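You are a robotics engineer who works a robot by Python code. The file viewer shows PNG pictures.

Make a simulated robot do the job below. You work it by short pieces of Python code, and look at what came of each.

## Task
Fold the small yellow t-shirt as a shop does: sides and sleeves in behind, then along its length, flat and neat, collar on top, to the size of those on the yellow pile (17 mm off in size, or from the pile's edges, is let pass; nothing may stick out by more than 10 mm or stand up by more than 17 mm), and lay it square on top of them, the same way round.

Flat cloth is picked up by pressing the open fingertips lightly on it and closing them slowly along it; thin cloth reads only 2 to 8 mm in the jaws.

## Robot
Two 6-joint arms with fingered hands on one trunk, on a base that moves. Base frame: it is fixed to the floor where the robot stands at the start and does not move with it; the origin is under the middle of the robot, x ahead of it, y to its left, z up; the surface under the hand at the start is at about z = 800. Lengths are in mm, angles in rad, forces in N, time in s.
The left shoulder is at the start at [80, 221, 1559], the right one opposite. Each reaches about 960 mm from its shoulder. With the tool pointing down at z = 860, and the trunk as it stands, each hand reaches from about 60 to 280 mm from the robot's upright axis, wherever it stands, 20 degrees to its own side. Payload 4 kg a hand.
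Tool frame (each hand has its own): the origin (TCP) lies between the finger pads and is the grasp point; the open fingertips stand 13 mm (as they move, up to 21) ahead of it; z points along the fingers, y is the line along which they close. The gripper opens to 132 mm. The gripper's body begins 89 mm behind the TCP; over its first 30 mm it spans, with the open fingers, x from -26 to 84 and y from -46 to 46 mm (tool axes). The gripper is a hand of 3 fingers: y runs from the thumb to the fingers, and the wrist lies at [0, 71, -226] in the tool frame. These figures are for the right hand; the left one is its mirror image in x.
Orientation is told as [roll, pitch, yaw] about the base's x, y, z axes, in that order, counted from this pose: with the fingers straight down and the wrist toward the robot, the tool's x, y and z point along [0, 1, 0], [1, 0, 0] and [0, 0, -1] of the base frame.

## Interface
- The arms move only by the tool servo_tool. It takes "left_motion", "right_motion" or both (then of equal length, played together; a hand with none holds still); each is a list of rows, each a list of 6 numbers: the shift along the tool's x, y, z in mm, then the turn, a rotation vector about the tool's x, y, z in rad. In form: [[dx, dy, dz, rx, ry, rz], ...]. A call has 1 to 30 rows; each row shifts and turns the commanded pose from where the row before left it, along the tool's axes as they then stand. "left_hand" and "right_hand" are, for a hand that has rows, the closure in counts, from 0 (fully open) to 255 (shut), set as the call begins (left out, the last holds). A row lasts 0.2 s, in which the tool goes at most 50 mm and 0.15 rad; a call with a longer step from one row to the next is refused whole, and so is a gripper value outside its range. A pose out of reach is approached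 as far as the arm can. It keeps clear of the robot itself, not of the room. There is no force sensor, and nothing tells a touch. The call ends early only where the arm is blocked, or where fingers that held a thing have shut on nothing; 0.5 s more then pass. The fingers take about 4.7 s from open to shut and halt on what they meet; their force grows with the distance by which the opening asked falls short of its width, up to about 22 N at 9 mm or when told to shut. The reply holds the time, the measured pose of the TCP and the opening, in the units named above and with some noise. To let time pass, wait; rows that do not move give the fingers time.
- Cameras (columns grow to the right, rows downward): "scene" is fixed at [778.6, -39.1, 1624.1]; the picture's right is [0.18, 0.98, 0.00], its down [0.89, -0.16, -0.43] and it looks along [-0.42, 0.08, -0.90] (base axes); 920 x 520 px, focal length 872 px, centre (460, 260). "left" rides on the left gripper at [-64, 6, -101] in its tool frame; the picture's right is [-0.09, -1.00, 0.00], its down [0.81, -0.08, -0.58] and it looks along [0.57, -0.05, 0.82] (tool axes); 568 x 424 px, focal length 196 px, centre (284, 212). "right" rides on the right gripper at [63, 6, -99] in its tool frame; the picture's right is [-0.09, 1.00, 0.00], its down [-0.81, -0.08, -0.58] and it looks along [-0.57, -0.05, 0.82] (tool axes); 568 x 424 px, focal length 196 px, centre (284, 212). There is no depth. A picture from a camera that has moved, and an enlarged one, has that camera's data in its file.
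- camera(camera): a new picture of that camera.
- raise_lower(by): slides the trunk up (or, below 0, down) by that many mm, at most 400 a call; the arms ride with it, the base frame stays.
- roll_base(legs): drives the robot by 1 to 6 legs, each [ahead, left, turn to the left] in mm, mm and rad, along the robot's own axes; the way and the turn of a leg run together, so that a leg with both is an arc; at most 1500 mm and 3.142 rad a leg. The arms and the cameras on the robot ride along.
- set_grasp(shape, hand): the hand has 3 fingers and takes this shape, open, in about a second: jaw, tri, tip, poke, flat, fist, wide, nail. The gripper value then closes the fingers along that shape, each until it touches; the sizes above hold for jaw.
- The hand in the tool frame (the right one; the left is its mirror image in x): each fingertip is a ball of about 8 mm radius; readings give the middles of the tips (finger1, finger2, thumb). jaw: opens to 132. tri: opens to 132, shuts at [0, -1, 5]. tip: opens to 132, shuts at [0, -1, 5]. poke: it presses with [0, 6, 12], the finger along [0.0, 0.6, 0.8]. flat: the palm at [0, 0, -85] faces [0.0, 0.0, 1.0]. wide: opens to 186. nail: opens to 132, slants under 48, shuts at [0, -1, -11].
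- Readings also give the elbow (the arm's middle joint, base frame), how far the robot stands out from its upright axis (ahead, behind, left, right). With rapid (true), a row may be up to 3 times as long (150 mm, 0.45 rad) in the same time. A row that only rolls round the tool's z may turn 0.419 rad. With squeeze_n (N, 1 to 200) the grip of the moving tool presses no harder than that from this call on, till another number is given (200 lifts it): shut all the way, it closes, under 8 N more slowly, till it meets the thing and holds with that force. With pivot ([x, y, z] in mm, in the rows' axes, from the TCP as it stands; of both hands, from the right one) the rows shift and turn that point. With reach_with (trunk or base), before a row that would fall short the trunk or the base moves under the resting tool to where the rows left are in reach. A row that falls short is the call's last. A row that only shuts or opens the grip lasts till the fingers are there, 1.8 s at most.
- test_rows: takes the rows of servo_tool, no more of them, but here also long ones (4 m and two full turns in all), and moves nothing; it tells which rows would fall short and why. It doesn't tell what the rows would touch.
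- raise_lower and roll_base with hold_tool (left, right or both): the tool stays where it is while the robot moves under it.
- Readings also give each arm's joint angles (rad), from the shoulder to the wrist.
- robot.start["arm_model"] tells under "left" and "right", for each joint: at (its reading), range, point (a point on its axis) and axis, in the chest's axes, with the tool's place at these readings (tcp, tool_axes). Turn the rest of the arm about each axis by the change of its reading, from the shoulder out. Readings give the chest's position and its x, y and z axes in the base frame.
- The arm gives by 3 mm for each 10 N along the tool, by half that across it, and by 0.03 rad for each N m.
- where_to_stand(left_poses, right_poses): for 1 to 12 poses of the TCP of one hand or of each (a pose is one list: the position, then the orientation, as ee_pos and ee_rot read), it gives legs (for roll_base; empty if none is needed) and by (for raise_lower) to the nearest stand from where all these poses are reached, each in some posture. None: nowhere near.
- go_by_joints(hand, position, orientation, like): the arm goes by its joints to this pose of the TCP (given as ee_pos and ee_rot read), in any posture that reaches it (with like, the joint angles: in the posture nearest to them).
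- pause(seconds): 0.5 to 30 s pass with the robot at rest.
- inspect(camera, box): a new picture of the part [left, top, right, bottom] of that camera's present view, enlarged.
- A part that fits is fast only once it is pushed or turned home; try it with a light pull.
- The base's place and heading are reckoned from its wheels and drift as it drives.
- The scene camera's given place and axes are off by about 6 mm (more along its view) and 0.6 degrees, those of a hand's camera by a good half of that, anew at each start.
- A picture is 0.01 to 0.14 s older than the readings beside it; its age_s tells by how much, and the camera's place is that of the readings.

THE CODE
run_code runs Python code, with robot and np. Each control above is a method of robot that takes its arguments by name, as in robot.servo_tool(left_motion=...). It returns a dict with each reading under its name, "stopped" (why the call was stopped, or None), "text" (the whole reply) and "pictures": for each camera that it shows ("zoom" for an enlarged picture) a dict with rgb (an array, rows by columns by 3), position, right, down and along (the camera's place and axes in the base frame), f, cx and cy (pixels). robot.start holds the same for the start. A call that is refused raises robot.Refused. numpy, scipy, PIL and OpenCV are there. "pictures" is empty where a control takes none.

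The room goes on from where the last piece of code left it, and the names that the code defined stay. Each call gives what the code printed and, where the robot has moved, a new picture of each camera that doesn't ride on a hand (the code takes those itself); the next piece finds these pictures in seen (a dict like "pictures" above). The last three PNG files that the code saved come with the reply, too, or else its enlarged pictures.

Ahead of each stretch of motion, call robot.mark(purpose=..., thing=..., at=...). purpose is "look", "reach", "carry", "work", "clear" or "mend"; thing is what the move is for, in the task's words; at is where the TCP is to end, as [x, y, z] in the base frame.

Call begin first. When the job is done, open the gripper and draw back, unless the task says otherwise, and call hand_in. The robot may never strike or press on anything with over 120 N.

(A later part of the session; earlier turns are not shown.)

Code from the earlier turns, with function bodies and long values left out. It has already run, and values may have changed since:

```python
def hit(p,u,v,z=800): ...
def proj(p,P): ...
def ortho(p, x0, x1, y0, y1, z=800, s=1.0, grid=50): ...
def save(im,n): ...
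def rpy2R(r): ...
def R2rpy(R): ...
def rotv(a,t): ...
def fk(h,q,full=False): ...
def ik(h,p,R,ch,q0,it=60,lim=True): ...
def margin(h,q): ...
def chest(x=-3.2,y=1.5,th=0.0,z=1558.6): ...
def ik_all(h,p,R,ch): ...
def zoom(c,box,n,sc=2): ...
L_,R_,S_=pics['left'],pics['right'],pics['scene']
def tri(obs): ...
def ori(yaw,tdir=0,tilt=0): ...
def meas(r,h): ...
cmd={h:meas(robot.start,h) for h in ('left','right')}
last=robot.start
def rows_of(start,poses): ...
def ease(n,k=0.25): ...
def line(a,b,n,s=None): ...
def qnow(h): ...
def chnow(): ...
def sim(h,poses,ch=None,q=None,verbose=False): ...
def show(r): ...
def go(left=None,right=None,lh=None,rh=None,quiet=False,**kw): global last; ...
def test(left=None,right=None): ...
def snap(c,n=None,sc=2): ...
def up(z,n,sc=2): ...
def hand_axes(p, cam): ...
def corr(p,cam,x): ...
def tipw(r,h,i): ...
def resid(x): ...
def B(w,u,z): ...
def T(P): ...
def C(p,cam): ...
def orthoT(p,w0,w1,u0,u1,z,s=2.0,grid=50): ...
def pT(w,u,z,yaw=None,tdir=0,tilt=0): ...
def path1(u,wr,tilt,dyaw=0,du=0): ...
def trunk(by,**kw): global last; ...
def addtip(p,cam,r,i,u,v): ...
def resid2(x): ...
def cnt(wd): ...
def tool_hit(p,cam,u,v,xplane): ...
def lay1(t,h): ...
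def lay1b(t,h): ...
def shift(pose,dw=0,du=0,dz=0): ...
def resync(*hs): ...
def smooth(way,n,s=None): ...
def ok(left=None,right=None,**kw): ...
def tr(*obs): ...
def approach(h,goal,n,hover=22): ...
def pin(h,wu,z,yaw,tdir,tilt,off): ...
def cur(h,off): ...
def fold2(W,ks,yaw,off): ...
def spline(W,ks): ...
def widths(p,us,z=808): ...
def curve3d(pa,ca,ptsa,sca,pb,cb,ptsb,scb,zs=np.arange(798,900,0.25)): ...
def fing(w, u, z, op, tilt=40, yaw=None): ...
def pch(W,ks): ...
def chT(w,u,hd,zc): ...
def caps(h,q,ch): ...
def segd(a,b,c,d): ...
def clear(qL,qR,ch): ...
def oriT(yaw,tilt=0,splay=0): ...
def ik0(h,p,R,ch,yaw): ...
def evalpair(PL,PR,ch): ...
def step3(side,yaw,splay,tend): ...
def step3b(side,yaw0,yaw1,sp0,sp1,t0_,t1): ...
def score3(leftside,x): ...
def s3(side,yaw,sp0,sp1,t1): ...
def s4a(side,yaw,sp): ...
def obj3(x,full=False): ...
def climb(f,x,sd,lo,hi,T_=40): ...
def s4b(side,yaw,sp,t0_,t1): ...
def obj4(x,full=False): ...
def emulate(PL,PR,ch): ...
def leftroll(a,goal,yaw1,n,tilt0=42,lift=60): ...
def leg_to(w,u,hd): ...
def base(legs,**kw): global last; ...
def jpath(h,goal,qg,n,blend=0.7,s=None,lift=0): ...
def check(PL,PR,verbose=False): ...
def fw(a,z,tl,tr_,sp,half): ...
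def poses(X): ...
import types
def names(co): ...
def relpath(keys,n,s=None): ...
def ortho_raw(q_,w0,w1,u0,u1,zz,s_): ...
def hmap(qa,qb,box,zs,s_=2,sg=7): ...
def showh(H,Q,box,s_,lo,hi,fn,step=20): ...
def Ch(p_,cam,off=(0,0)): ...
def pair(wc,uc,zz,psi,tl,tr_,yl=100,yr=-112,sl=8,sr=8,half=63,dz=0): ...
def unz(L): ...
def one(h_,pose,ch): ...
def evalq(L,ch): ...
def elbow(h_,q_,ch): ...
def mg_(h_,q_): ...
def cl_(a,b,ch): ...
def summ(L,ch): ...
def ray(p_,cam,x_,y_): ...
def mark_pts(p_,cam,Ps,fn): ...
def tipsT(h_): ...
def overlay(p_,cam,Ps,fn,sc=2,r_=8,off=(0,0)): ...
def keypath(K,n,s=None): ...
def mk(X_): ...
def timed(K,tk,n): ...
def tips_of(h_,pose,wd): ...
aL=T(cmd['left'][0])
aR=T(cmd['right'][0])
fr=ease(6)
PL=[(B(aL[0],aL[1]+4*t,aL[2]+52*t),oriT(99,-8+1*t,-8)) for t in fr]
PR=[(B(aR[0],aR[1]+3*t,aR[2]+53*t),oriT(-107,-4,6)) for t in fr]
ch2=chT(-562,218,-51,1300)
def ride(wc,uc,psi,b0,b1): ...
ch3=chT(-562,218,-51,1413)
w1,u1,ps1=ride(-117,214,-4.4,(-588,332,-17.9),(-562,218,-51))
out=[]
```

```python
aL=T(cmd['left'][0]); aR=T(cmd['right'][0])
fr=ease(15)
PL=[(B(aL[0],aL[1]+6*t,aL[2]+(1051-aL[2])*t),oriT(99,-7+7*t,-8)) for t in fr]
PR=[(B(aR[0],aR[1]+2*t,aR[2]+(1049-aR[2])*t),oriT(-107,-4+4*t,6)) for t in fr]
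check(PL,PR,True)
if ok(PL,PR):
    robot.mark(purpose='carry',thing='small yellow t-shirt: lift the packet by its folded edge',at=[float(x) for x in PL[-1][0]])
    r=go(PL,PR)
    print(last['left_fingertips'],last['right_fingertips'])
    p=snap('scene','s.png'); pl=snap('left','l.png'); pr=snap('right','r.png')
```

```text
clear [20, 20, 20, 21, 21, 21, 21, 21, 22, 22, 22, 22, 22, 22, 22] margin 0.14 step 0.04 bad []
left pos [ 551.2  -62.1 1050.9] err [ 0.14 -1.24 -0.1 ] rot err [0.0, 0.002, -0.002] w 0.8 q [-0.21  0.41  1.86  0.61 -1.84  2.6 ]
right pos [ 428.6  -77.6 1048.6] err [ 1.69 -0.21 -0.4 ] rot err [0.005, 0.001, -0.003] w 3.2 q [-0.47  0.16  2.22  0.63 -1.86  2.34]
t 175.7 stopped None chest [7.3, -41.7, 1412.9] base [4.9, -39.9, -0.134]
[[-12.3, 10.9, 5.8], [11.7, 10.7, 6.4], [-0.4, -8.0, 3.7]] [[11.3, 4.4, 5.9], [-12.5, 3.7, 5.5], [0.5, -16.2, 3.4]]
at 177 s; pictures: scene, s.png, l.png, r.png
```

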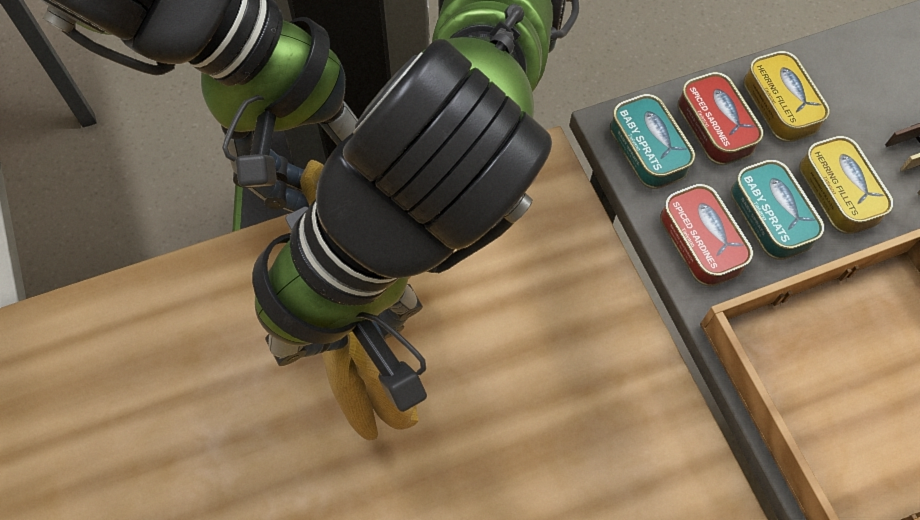

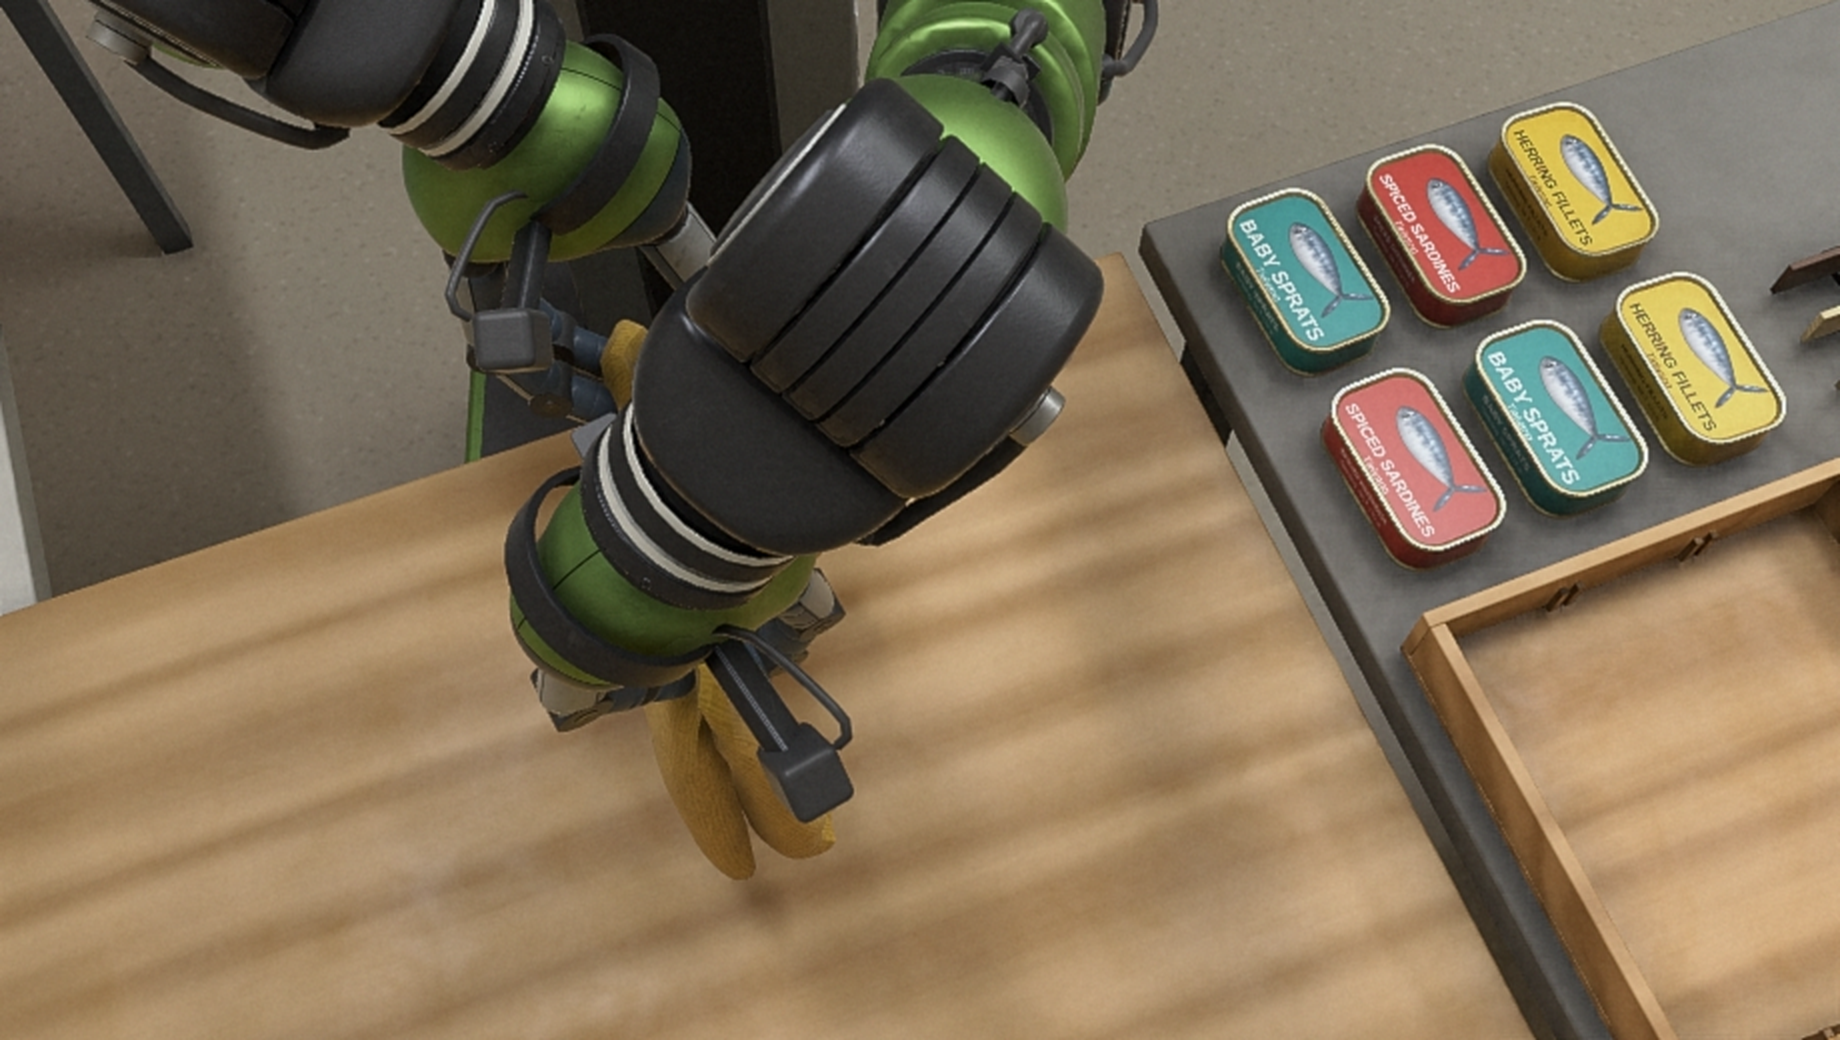

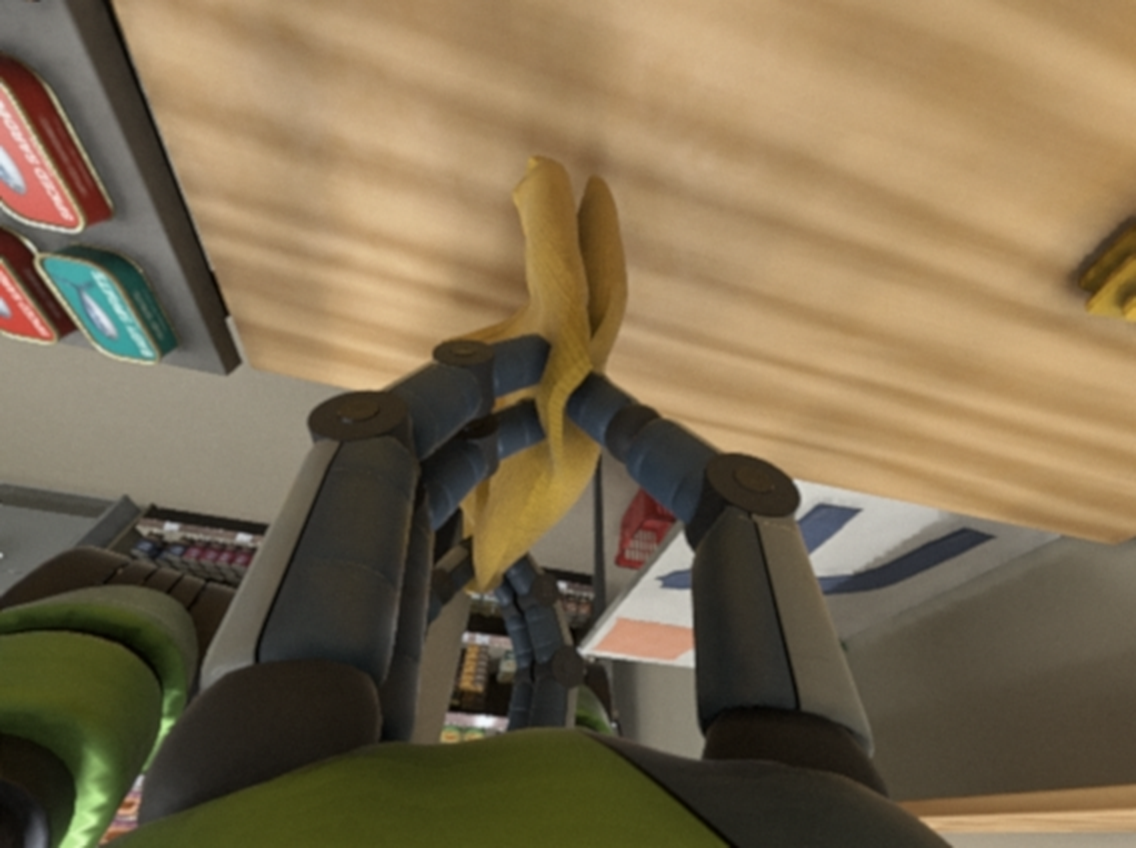

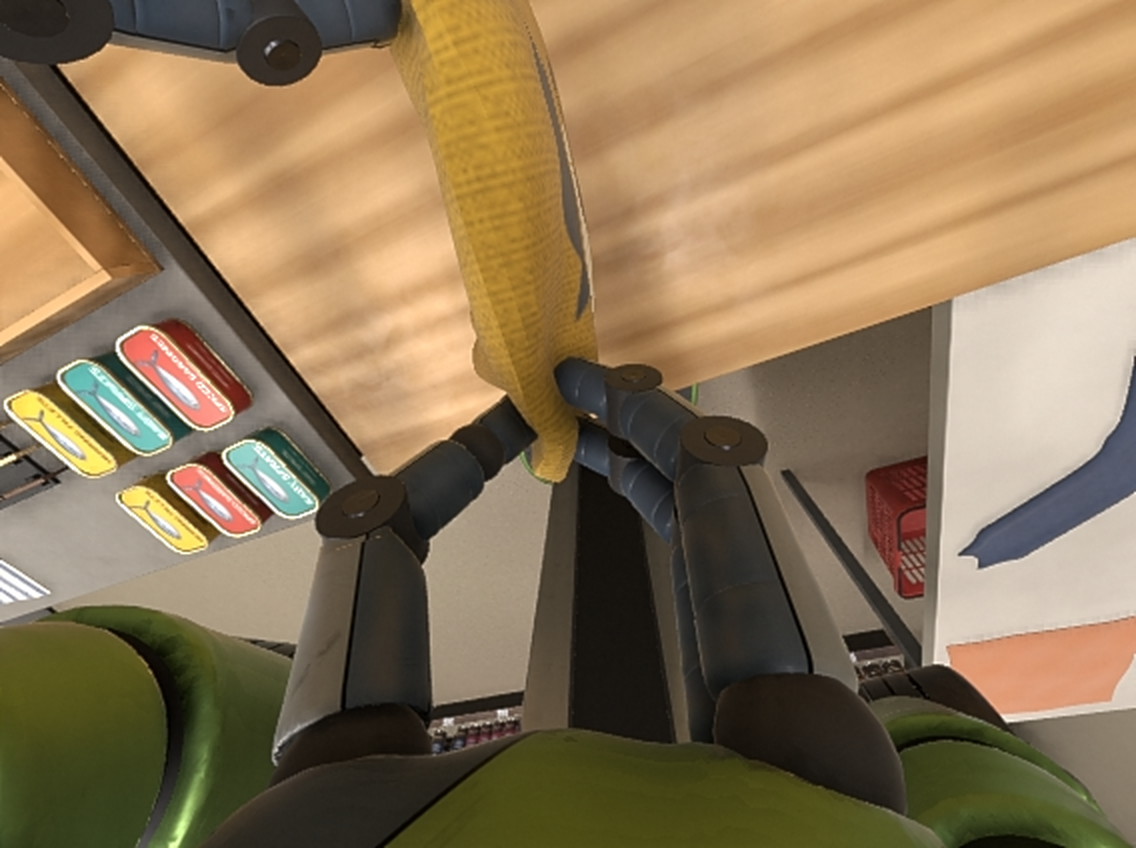

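```python
za=zoom('scene',[300,320,450,460],'za.png',1)
zb=zoom('left',[210,60,350,200],'zb.png',1)
zc=zoom('right',[180,0,340,250],'zc.png',1)
```

```text
at 177 s; pictures: za.png, zb.png, zc.png
```

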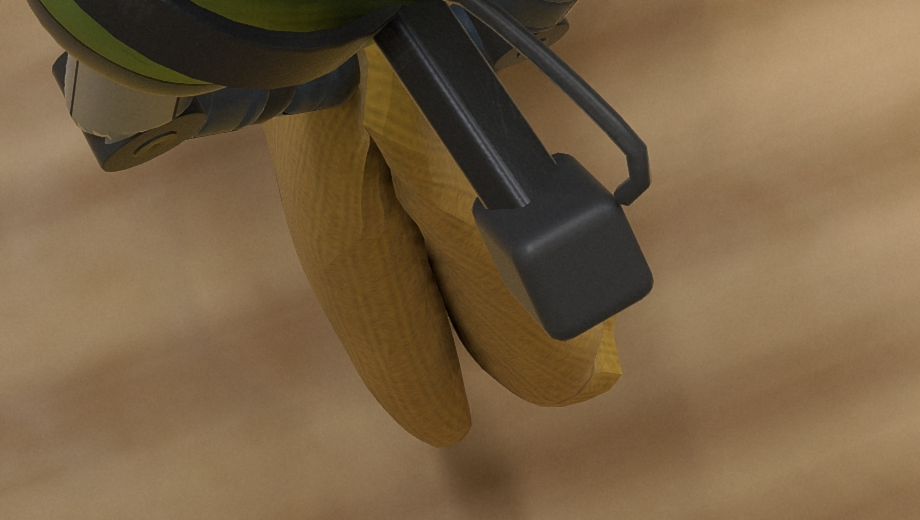

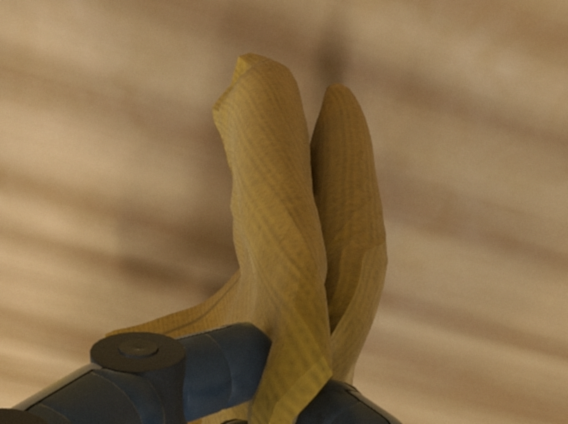

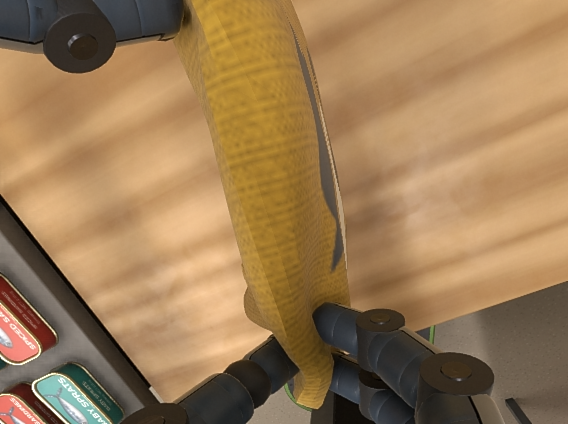

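```python
print('shoulder',tr((za,'scene',2*450,2*446),(zb,'left',2*338,2*85)))
print('hem',tr((za,'scene',2*560,2*406),(zb,'left',2*258,2*55)))
print('hem2',tr((za,'scene',2*622,2*373),(zb,'left',2*213,2*112)))
print('hem3',tr((za,'scene',2*618,2*385),(zb,'left',2*238,2*58)))
print([np.round(t,1) for t in tipsT('left')+tipsT('right')])
print(leg_to(-562,218,-51))
```

```text
Traceback (most recent call last):
  File "code113", line 1, in <module>
    print('shoulder',tr((za,'scene',2*450,2*446),(zb,'left',2*338,2*85)))
                     ~~^^^^^^^^^^^^^^^^^^^^^^^^^^^^^^^^^^^^^^^^^^^^^^^^^
  File "code39", line 3, in tr
    P,e=tri([(C(p,cam),u/2,v/2) for p,cam,u,v in obs]); return T(P).round(1),np.round(e,1)
        ~~~^^^^^^^^^^^^^^^^^^^^^^^^^^^^^^^^^^^^^^^^^^^
  File "code7", line 18, in tri
    d=ray(p,u,v);M=np.eye(3)-np.outer(d,d);A+=M;B+=M@np.array(p['position'])
TypeError: ray() missing 1 required positional argument: 'y_'
at 177 s; pictures: none, as the robot has not moved
```

```python
def ray(p_,x_,y_):
    d_=np.array(p_['along'])+(x_-p_['cx'])/p_['f']*np.array(p_['right'])+(y_-p_['cy'])/p_['f']*np.array(p_['down'])
    return d_/np.linalg.norm(d_)
new={'pair','one','ride','elbow','mk','timed','keypath','overlay','tips_of','poses','fw','names','relpath','hmap','Ch','unz','summ','evalq','tipsT','mark_pts','showh','ortho_raw','ray','box','H','Q','L','res','out','col','fr','pp','cs','W','X','used','pics','pts','best','ch','time'}
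for k_,v_ in list(globals().items()):
    if isinstance(v_,types.FunctionType) and v_.__globals__ is globals() and k_ not in new:
        g_=names(v_.__code__)&new
        if g_: print(k_,g_)
print('shoulder',tr((za,'scene',2*450,2*446),(zb,'left',2*338,2*85)))
print('hem',tr((za,'scene',2*560,2*406),(zb,'left',2*258,2*55)))
print('hem2',tr((za,'scene',2*622,2*373),(zb,'left',2*213,2*112)))
print('hem3',tr((za,'scene',2*618,2*385),(zb,'left',2*238,2*58)))
print([np.round(t,1) for t in tipsT('left')+tipsT('right')])
print(leg_to(-562,218,-51))
```

```text
hit {'ray'}
tri {'ray'}
resid {'names'}
tool_hit {'ray'}
climb {'time'}
shoulder (array([-34.6, 205.6, 828.3]), array([1.8, 1.8]))
hem (array([-19.3, 235.9, 893.8]), array([5.4, 5.4]))
hem2 (array([-18.9, 246.3, 941.1]), array([11., 11.]))
hem3 (array([-30. , 249.2, 851.4]), array([2.3, 2.3]))
[array([ -45.1,  226.5, 1043.7]), array([ -68.6,  222.6, 1046.4]), array([ -53.5,  205.9, 1047. ]), array([-168. ,  212.7, 1043.7]), array([-190.4,  220.4, 1041.8]), array([-172.4,  235.6, 1045.8])]
[87.62771039664523, -80.53408373464846, -0.5781008598241383]
at 177 s; pictures: none, as the robot has not moved
```

```python
save(orthoT(C(S_,'scene'),-260,140,-60,480,803,2.5,25),'o1.png')
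zc=zoom('right',[240,0,330,180],'zc.png',2)
save(orthoT(C(R_,'right'),-150,250,-60,480,803,2.5,25),'o2.png')
```

```text
at 177 s; pictures: o1.png, zc.png, o2.png
```

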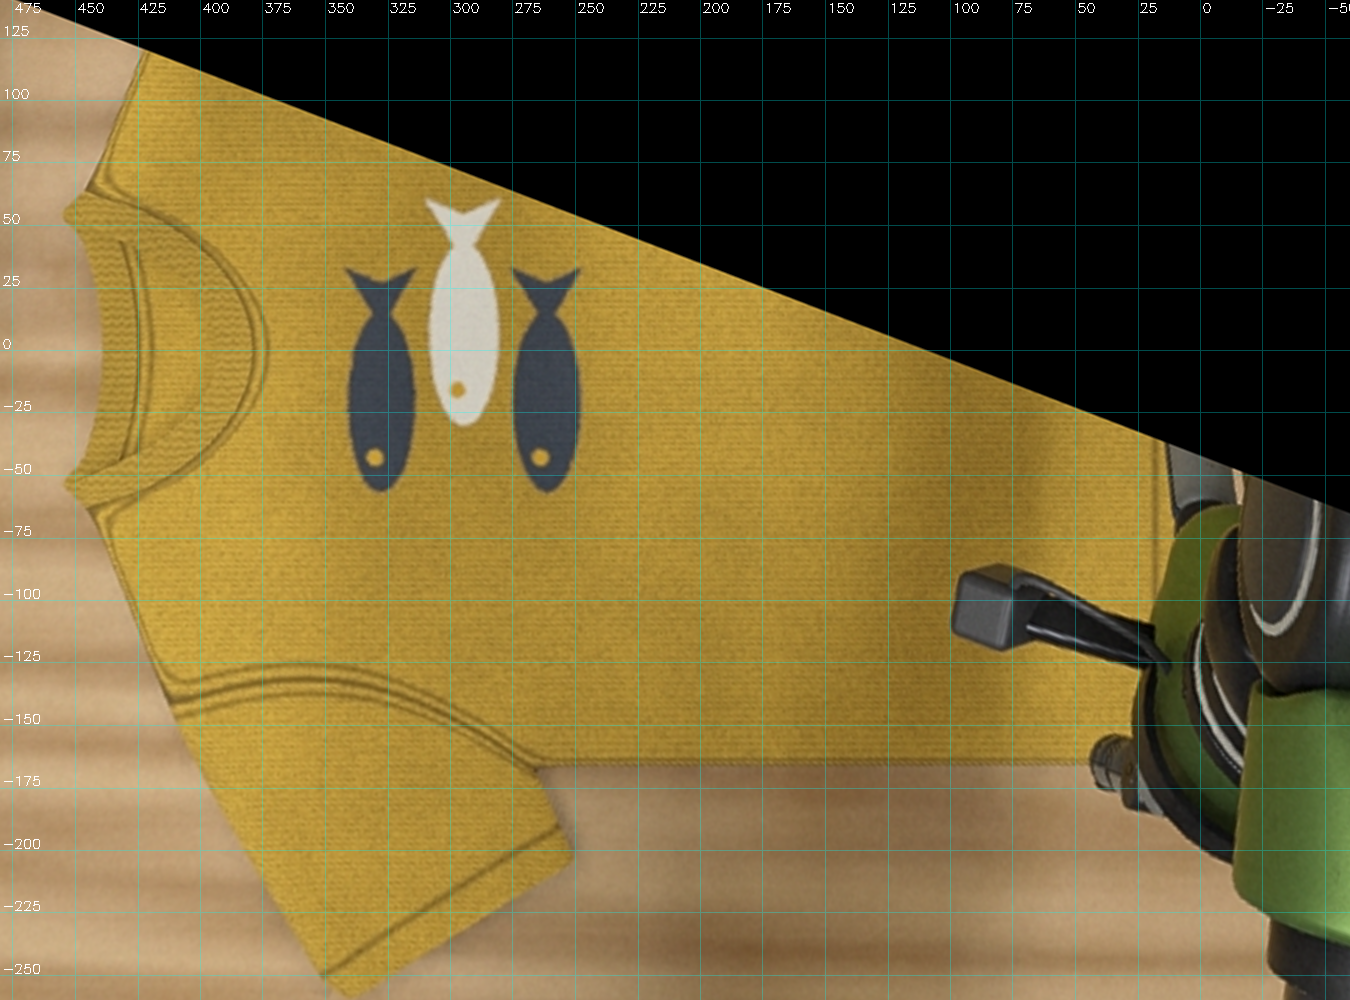

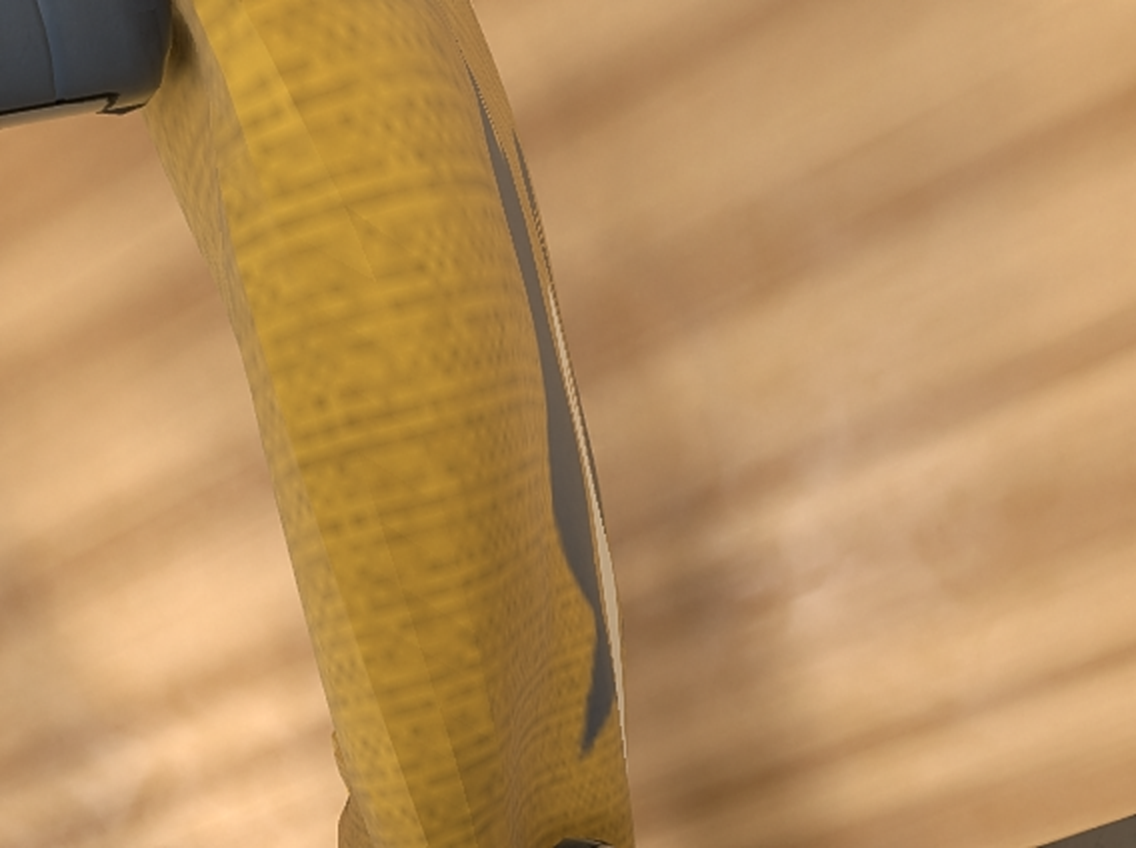

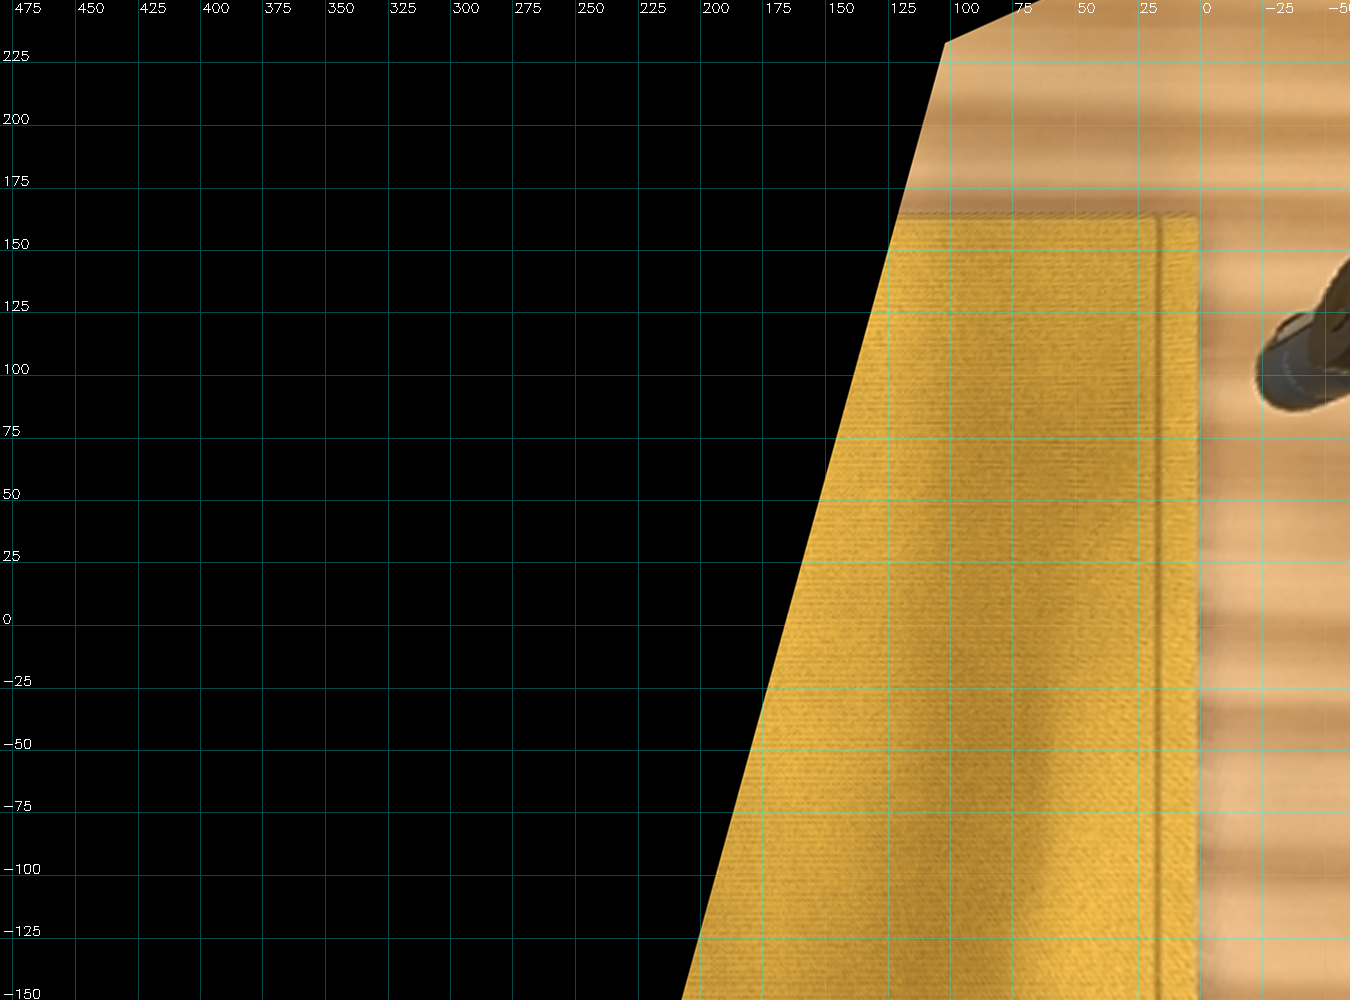

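```python
q_=C(zc,'right')
for zz in range(990,1046,5):
    A_=T(hit(q_,466/2,62/2,zz)); B_=T(hit(q_,583/2,757/2,zz+12))
    print(zz,np.round(A_,1),np.round(B_,1),round(np.linalg.norm((A_-B_)[:2]),1))
print(T(np.array(q_['position'])))
# first dark fish, head; white fish
for zz in range(920,990,8):
    print(zz,np.round(T(hit(q_,514/2,130/2,zz)),1),np.round(T(hit(q_,548/2,283/2,zz+33)),1),np.round(T(hit(q_,626/2,757/2,zz+45)),1))
```

```text
990 [-71.4 192.3 990. ] [-160.9  210.7 1002. ] 91.4
995 [-73.  192.3 995. ] [-159.7  210.1 1007. ] 88.6
1000 [ -74.5  192.3 1000. ] [-158.6  209.5 1012. ] 85.8
1005 [ -76.1  192.2 1005. ] [-157.4  208.9 1017. ] 83.0
1010 [ -77.6  192.2 1010. ] [-156.2  208.2 1022. ] 80.2
1015 [ -79.2  192.2 1015. ] [-155.   207.6 1027. ] 77.4
1020 [ -80.7  192.1 1020. ] [-153.8  207.  1032. ] 74.6
1025 [ -82.3  192.1 1025. ] [-152.6  206.4 1037. ] 71.8
1030 [ -83.8  192.1 1030. ] [-151.4  205.7 1042. ] 69.0
1035 [ -85.4  192.  1035. ] [-150.2  205.1 1047. ] 66.2
1040 [ -86.9  192.  1040. ] [-149.1  204.5 1052. ] 63.4
1045 [ -88.5  192.  1045. ] [-147.9  203.9 1057. ] 60.6
[-123.7   191.21 1158.8 ]
920 [-62.1 188.3 920. ] [-91.7 191.4 953. ] [-173.  207.  965.]
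928 [-64.2 188.4 928. ] [-92.9 191.4 961. ] [-171.   206.3  973. ]
936 [-66.3 188.5 936. ] [-94.2 191.3 969. ] [-169.   205.7  981. ]
944 [-68.3 188.6 944. ] [-95.4 191.3 977. ] [-166.9  205.   989. ]
952 [-70.4 188.7 952. ] [-96.7 191.3 985. ] [-164.9  204.4  997. ]
960 [-72.4 188.8 960. ] [-97.9 191.3 993. ] [-162.8  203.7 1005. ]
968 [-74.5 188.9 968. ] [ -99.2  191.3 1001. ] [-160.8  203.1 1013. ]
976 [-76.6 189.  976. ] [-100.4  191.3 1009. ] [-158.8  202.4 1021. ]
984 [-78.6 189.1 984. ] [-101.7  191.3 1017. ] [-156.7  201.8 1029. ]
at 177 s; pictures: none, as the robot has not moved
```

```python
qs=C(p,'scene')
def px(q_,P_):
    d_=B(*P_)-np.array(q_['position']); al=d_@np.array(q_['along'])
    return np.round([q_['cx']+q_['f']*(d_@np.array(q_['right']))/al,q_['cy']+q_['f']*(d_@np.array(q_['down']))/al])
for t in (0,0.3,0.4,0.5,0.6,0.7,0.8,1):
    b1=(-588+26*t,332-114*t,-17.9-33.1*t)
    o=[]
    for P_ in ((-30,205,845),(-205,220,845),(-30,245,850),(-205,260,850),(-55,215,1050)):
        w_,u_,_=ride(P_[0],P_[1],0,(-588,332,-17.9),b1); o.append(px(qs,(w_,u_,P_[2])).tolist())
    print(t,o)
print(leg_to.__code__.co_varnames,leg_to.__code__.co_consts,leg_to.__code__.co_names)
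```

```text
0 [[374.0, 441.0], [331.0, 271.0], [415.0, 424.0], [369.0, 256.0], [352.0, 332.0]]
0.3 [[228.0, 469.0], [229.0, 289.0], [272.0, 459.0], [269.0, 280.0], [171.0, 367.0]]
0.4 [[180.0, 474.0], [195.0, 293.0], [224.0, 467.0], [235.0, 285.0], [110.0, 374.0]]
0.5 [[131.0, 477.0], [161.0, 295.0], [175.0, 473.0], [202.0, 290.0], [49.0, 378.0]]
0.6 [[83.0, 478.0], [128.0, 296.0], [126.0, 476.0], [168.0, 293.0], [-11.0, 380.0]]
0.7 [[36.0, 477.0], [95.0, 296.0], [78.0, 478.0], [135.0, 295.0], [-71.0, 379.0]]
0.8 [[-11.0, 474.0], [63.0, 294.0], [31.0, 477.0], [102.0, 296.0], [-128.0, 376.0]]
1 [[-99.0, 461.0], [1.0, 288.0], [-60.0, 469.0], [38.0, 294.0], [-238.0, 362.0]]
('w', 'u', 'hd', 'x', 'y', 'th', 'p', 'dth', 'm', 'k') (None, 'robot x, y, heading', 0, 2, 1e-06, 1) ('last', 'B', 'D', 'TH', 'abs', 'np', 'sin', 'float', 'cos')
at 177 s; pictures: none, as the robot has not moved
```

```python
print('leg foot',np.round(T(hit(qs,178/2,248/2,0))))
for zz in (100,200,300):
    print(zz,[np.round(T(hit(qs,x_/2,y_/2,zz))[:2]-np.array([-588,332])).tolist() for x_,y_ in ((467,460),(475,340),(500,275),(555,228),(880,203),(950,230),(986,292))])
mark_pts(pr,'right',[(-562+r_*np.cos(a_),218+r_*np.sin(a_),150) for r_ in (330,) for a_ in np.arange(0,6.28,0.15)],'o1.png')
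mark_pts(pl,'left',[(-562+r_*np.cos(a_),218+r_*np.sin(a_),150) for r_ in (330,) for a_ in np.arange(0,6.28,0.15)],'o2.png')
mark_pts(p,'scene',[(-562+r_*np.cos(a_),218+r_*np.sin(a_),0) for r_ in (330,) for a_ in np.arange(0,6.28,0.15)],'o3.png')
```

```text
leg foot [-1154.  -157.     0.]
100 [[-134.0, -249.0], [-265.0, -206.0], [-332.0, -162.0], [-368.0, -92.0], [-277.0, 239.0], [-218.0, 295.0], [-133.0, 302.0]]
200 [[-75.0, -241.0], [-197.0, -201.0], [-260.0, -160.0], [-294.0, -95.0], [-208.0, 214.0], [-154.0, 268.0], [-74.0, 274.0]]
300 [[-16.0, -233.0], [-130.0, -196.0], [-188.0, -157.0], [-220.0, -97.0], [-140.0, 190.0], [-89.0, 240.0], [-15.0, 245.0]]
at 177 s; pictures: o1.png, o2.png, o3.png
```

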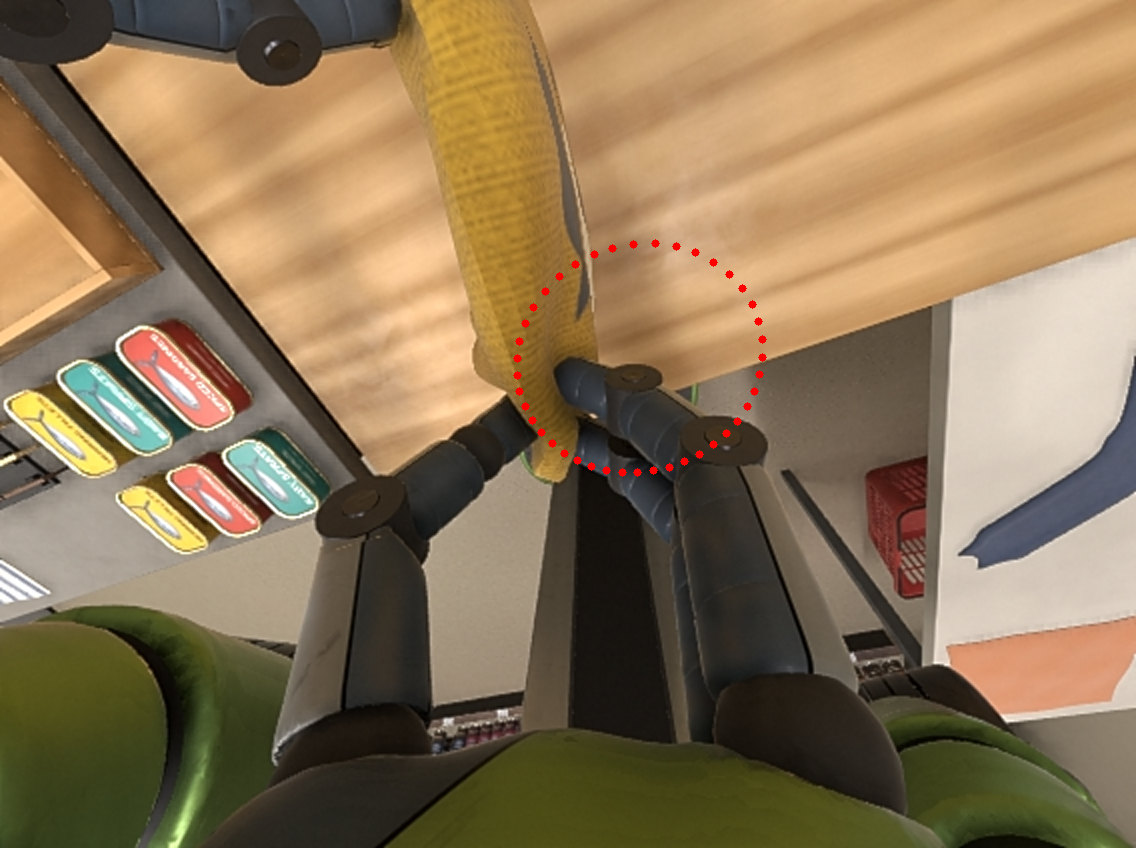

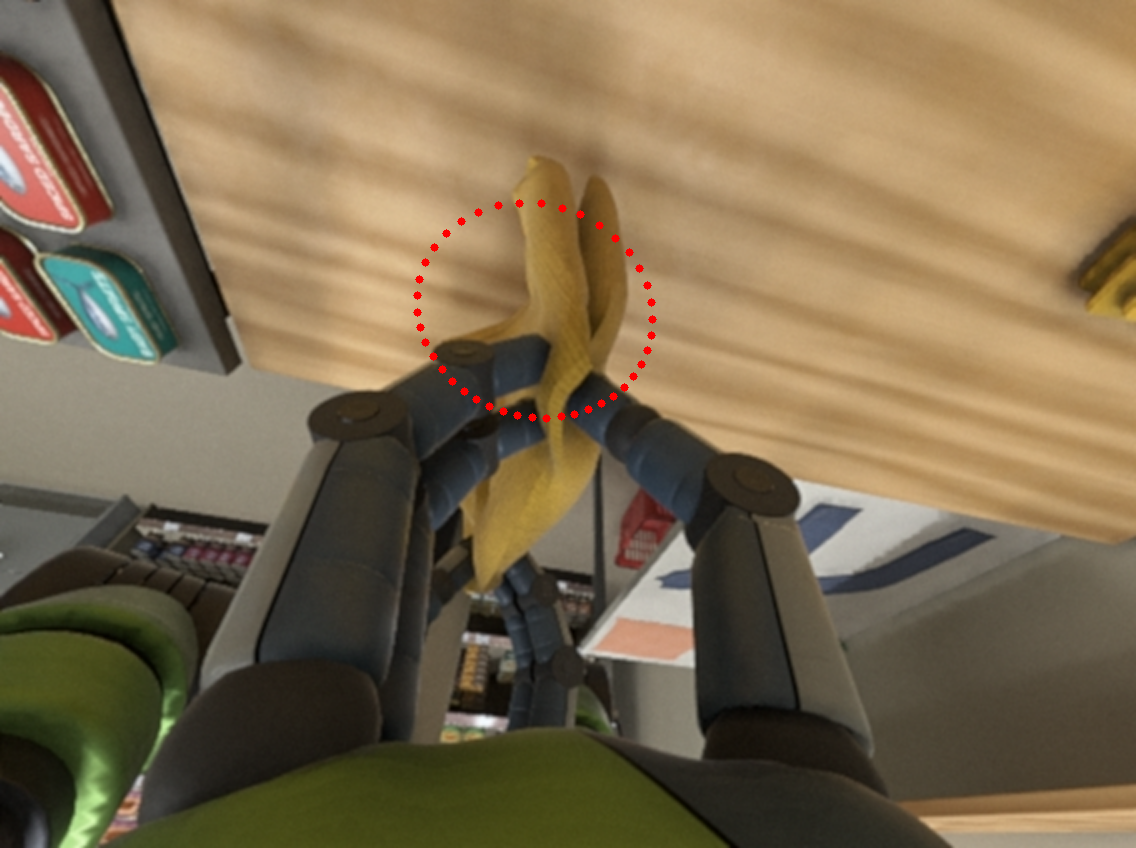

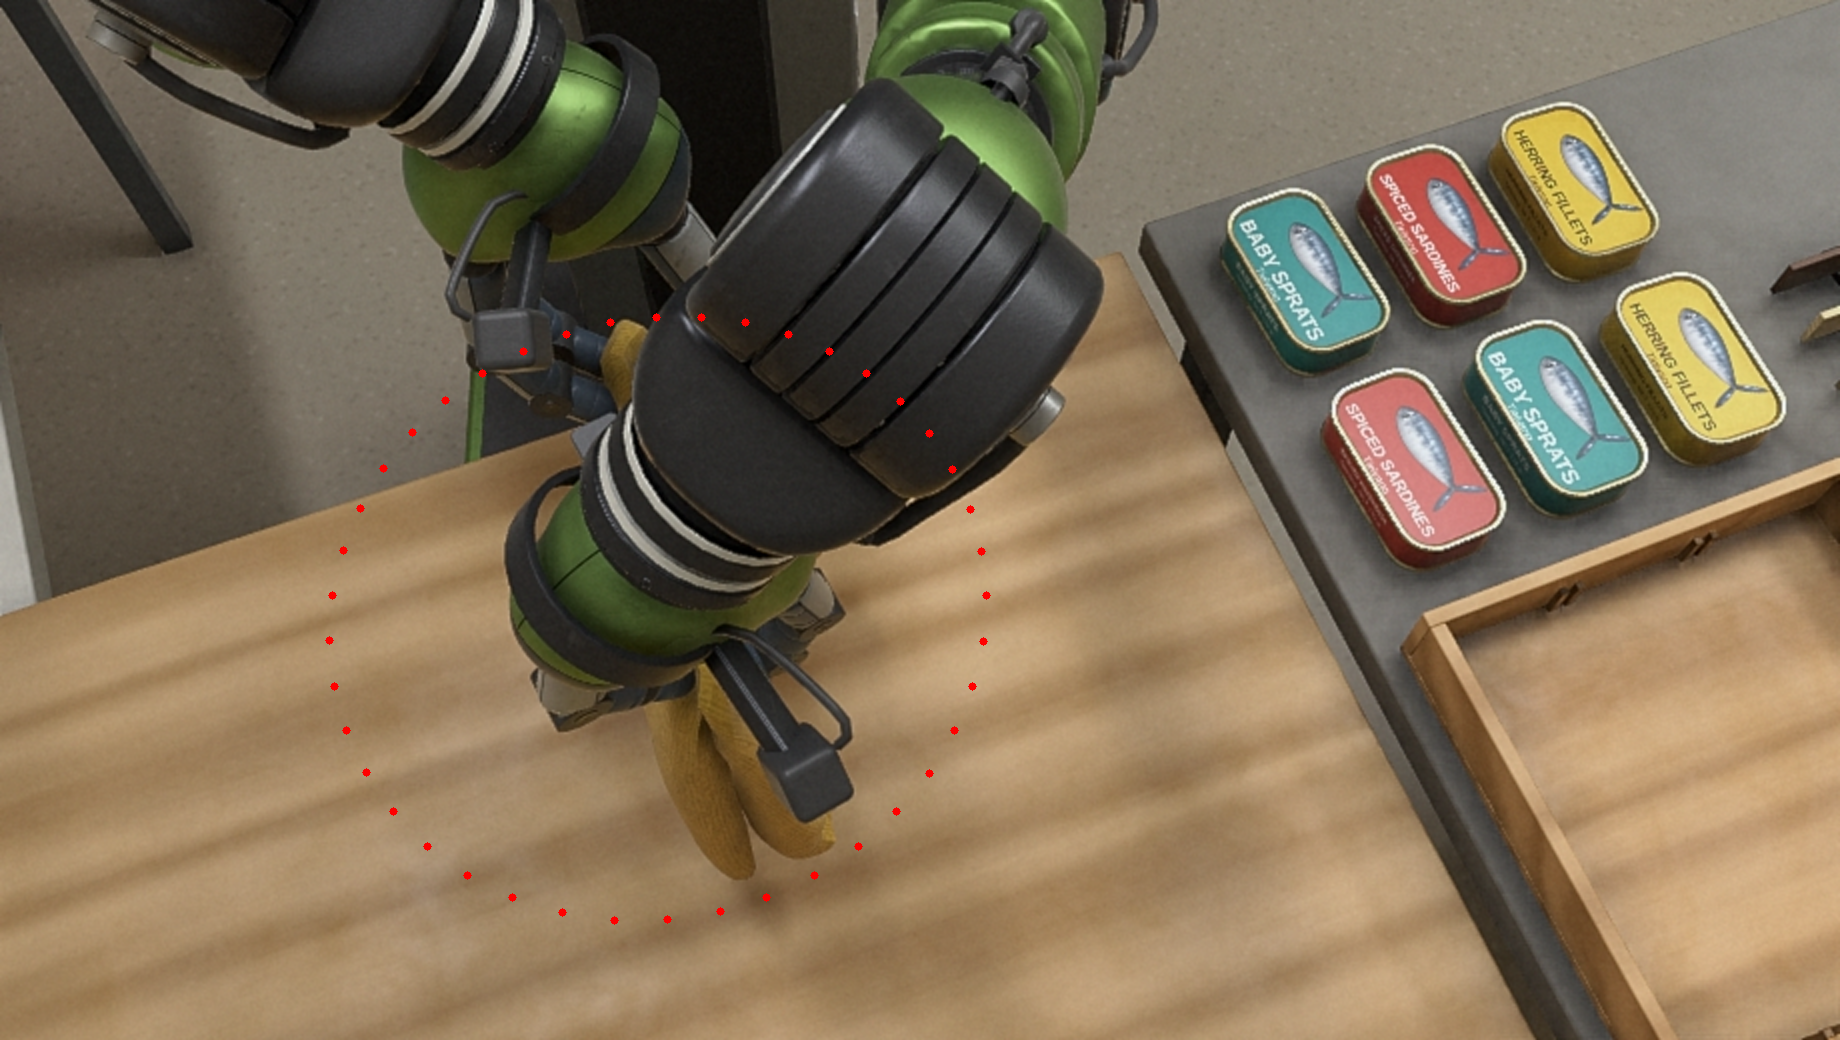

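```python
Zsh0=za; base0=list(last['robot x, y, heading']); handL0=np.array(last['left_ee_pos']); handR0=np.array(last['right_ee_pos'])
lg=leg_to(-573,269,-36)
print(lg)
w_,u_,_=ride(-54,215,0,(-588,332,-17.9),(-562,218,-51))
robot.mark(purpose='carry',thing='small yellow t-shirt: take the packet to the yellow pile',at=[float(x) for x in B(133,-420,1183)])
r=base([lg])
print(last['robot x, y, heading'],last['stopped'],T(np.array(last['left_ee_pos'])),T(np.array(last['right_ee_pos'])),T(cmd['left'][0]),T(cmd['right'][0]))
za=zoom('scene',[0,230,330,520],'za.png',2)
pl=snap('left','l.png'); pr=snap('right','r.png')
```

```text
[42.573272229829904, -49.74138032757588, -0.31630147202498876]
left pos [ 546.7 -287.2 1049.9] err [0. 0. 0.] rot err [0.0, 0.0, 0.0] w 0.7 q [-0.21  0.41  1.86  0.61 -1.84  2.59]
right pos [ 424.9 -264.9 1048.4] err [0. 0. 0.] rot err [0.0, 0.0, 0.0] w 2.9 q [-0.47  0.16  2.22  0.63 -1.86  2.34]
t 178.4 stopped None chest [34.0, -104.0, 1412.9] base [28.5, -98.4, -0.436]
base in T [-575.49  270.61] -35.18058601214373
[28.5, -98.4, -0.436] None [ -98.91   -6.97 1049.9 ] [-214.83   36.55 1048.4 ] [ -98.91   -6.97 1049.9 ] [-214.83   36.55 1048.4 ]
at 180 s; pictures: scene, za.png, l.png, r.png
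```

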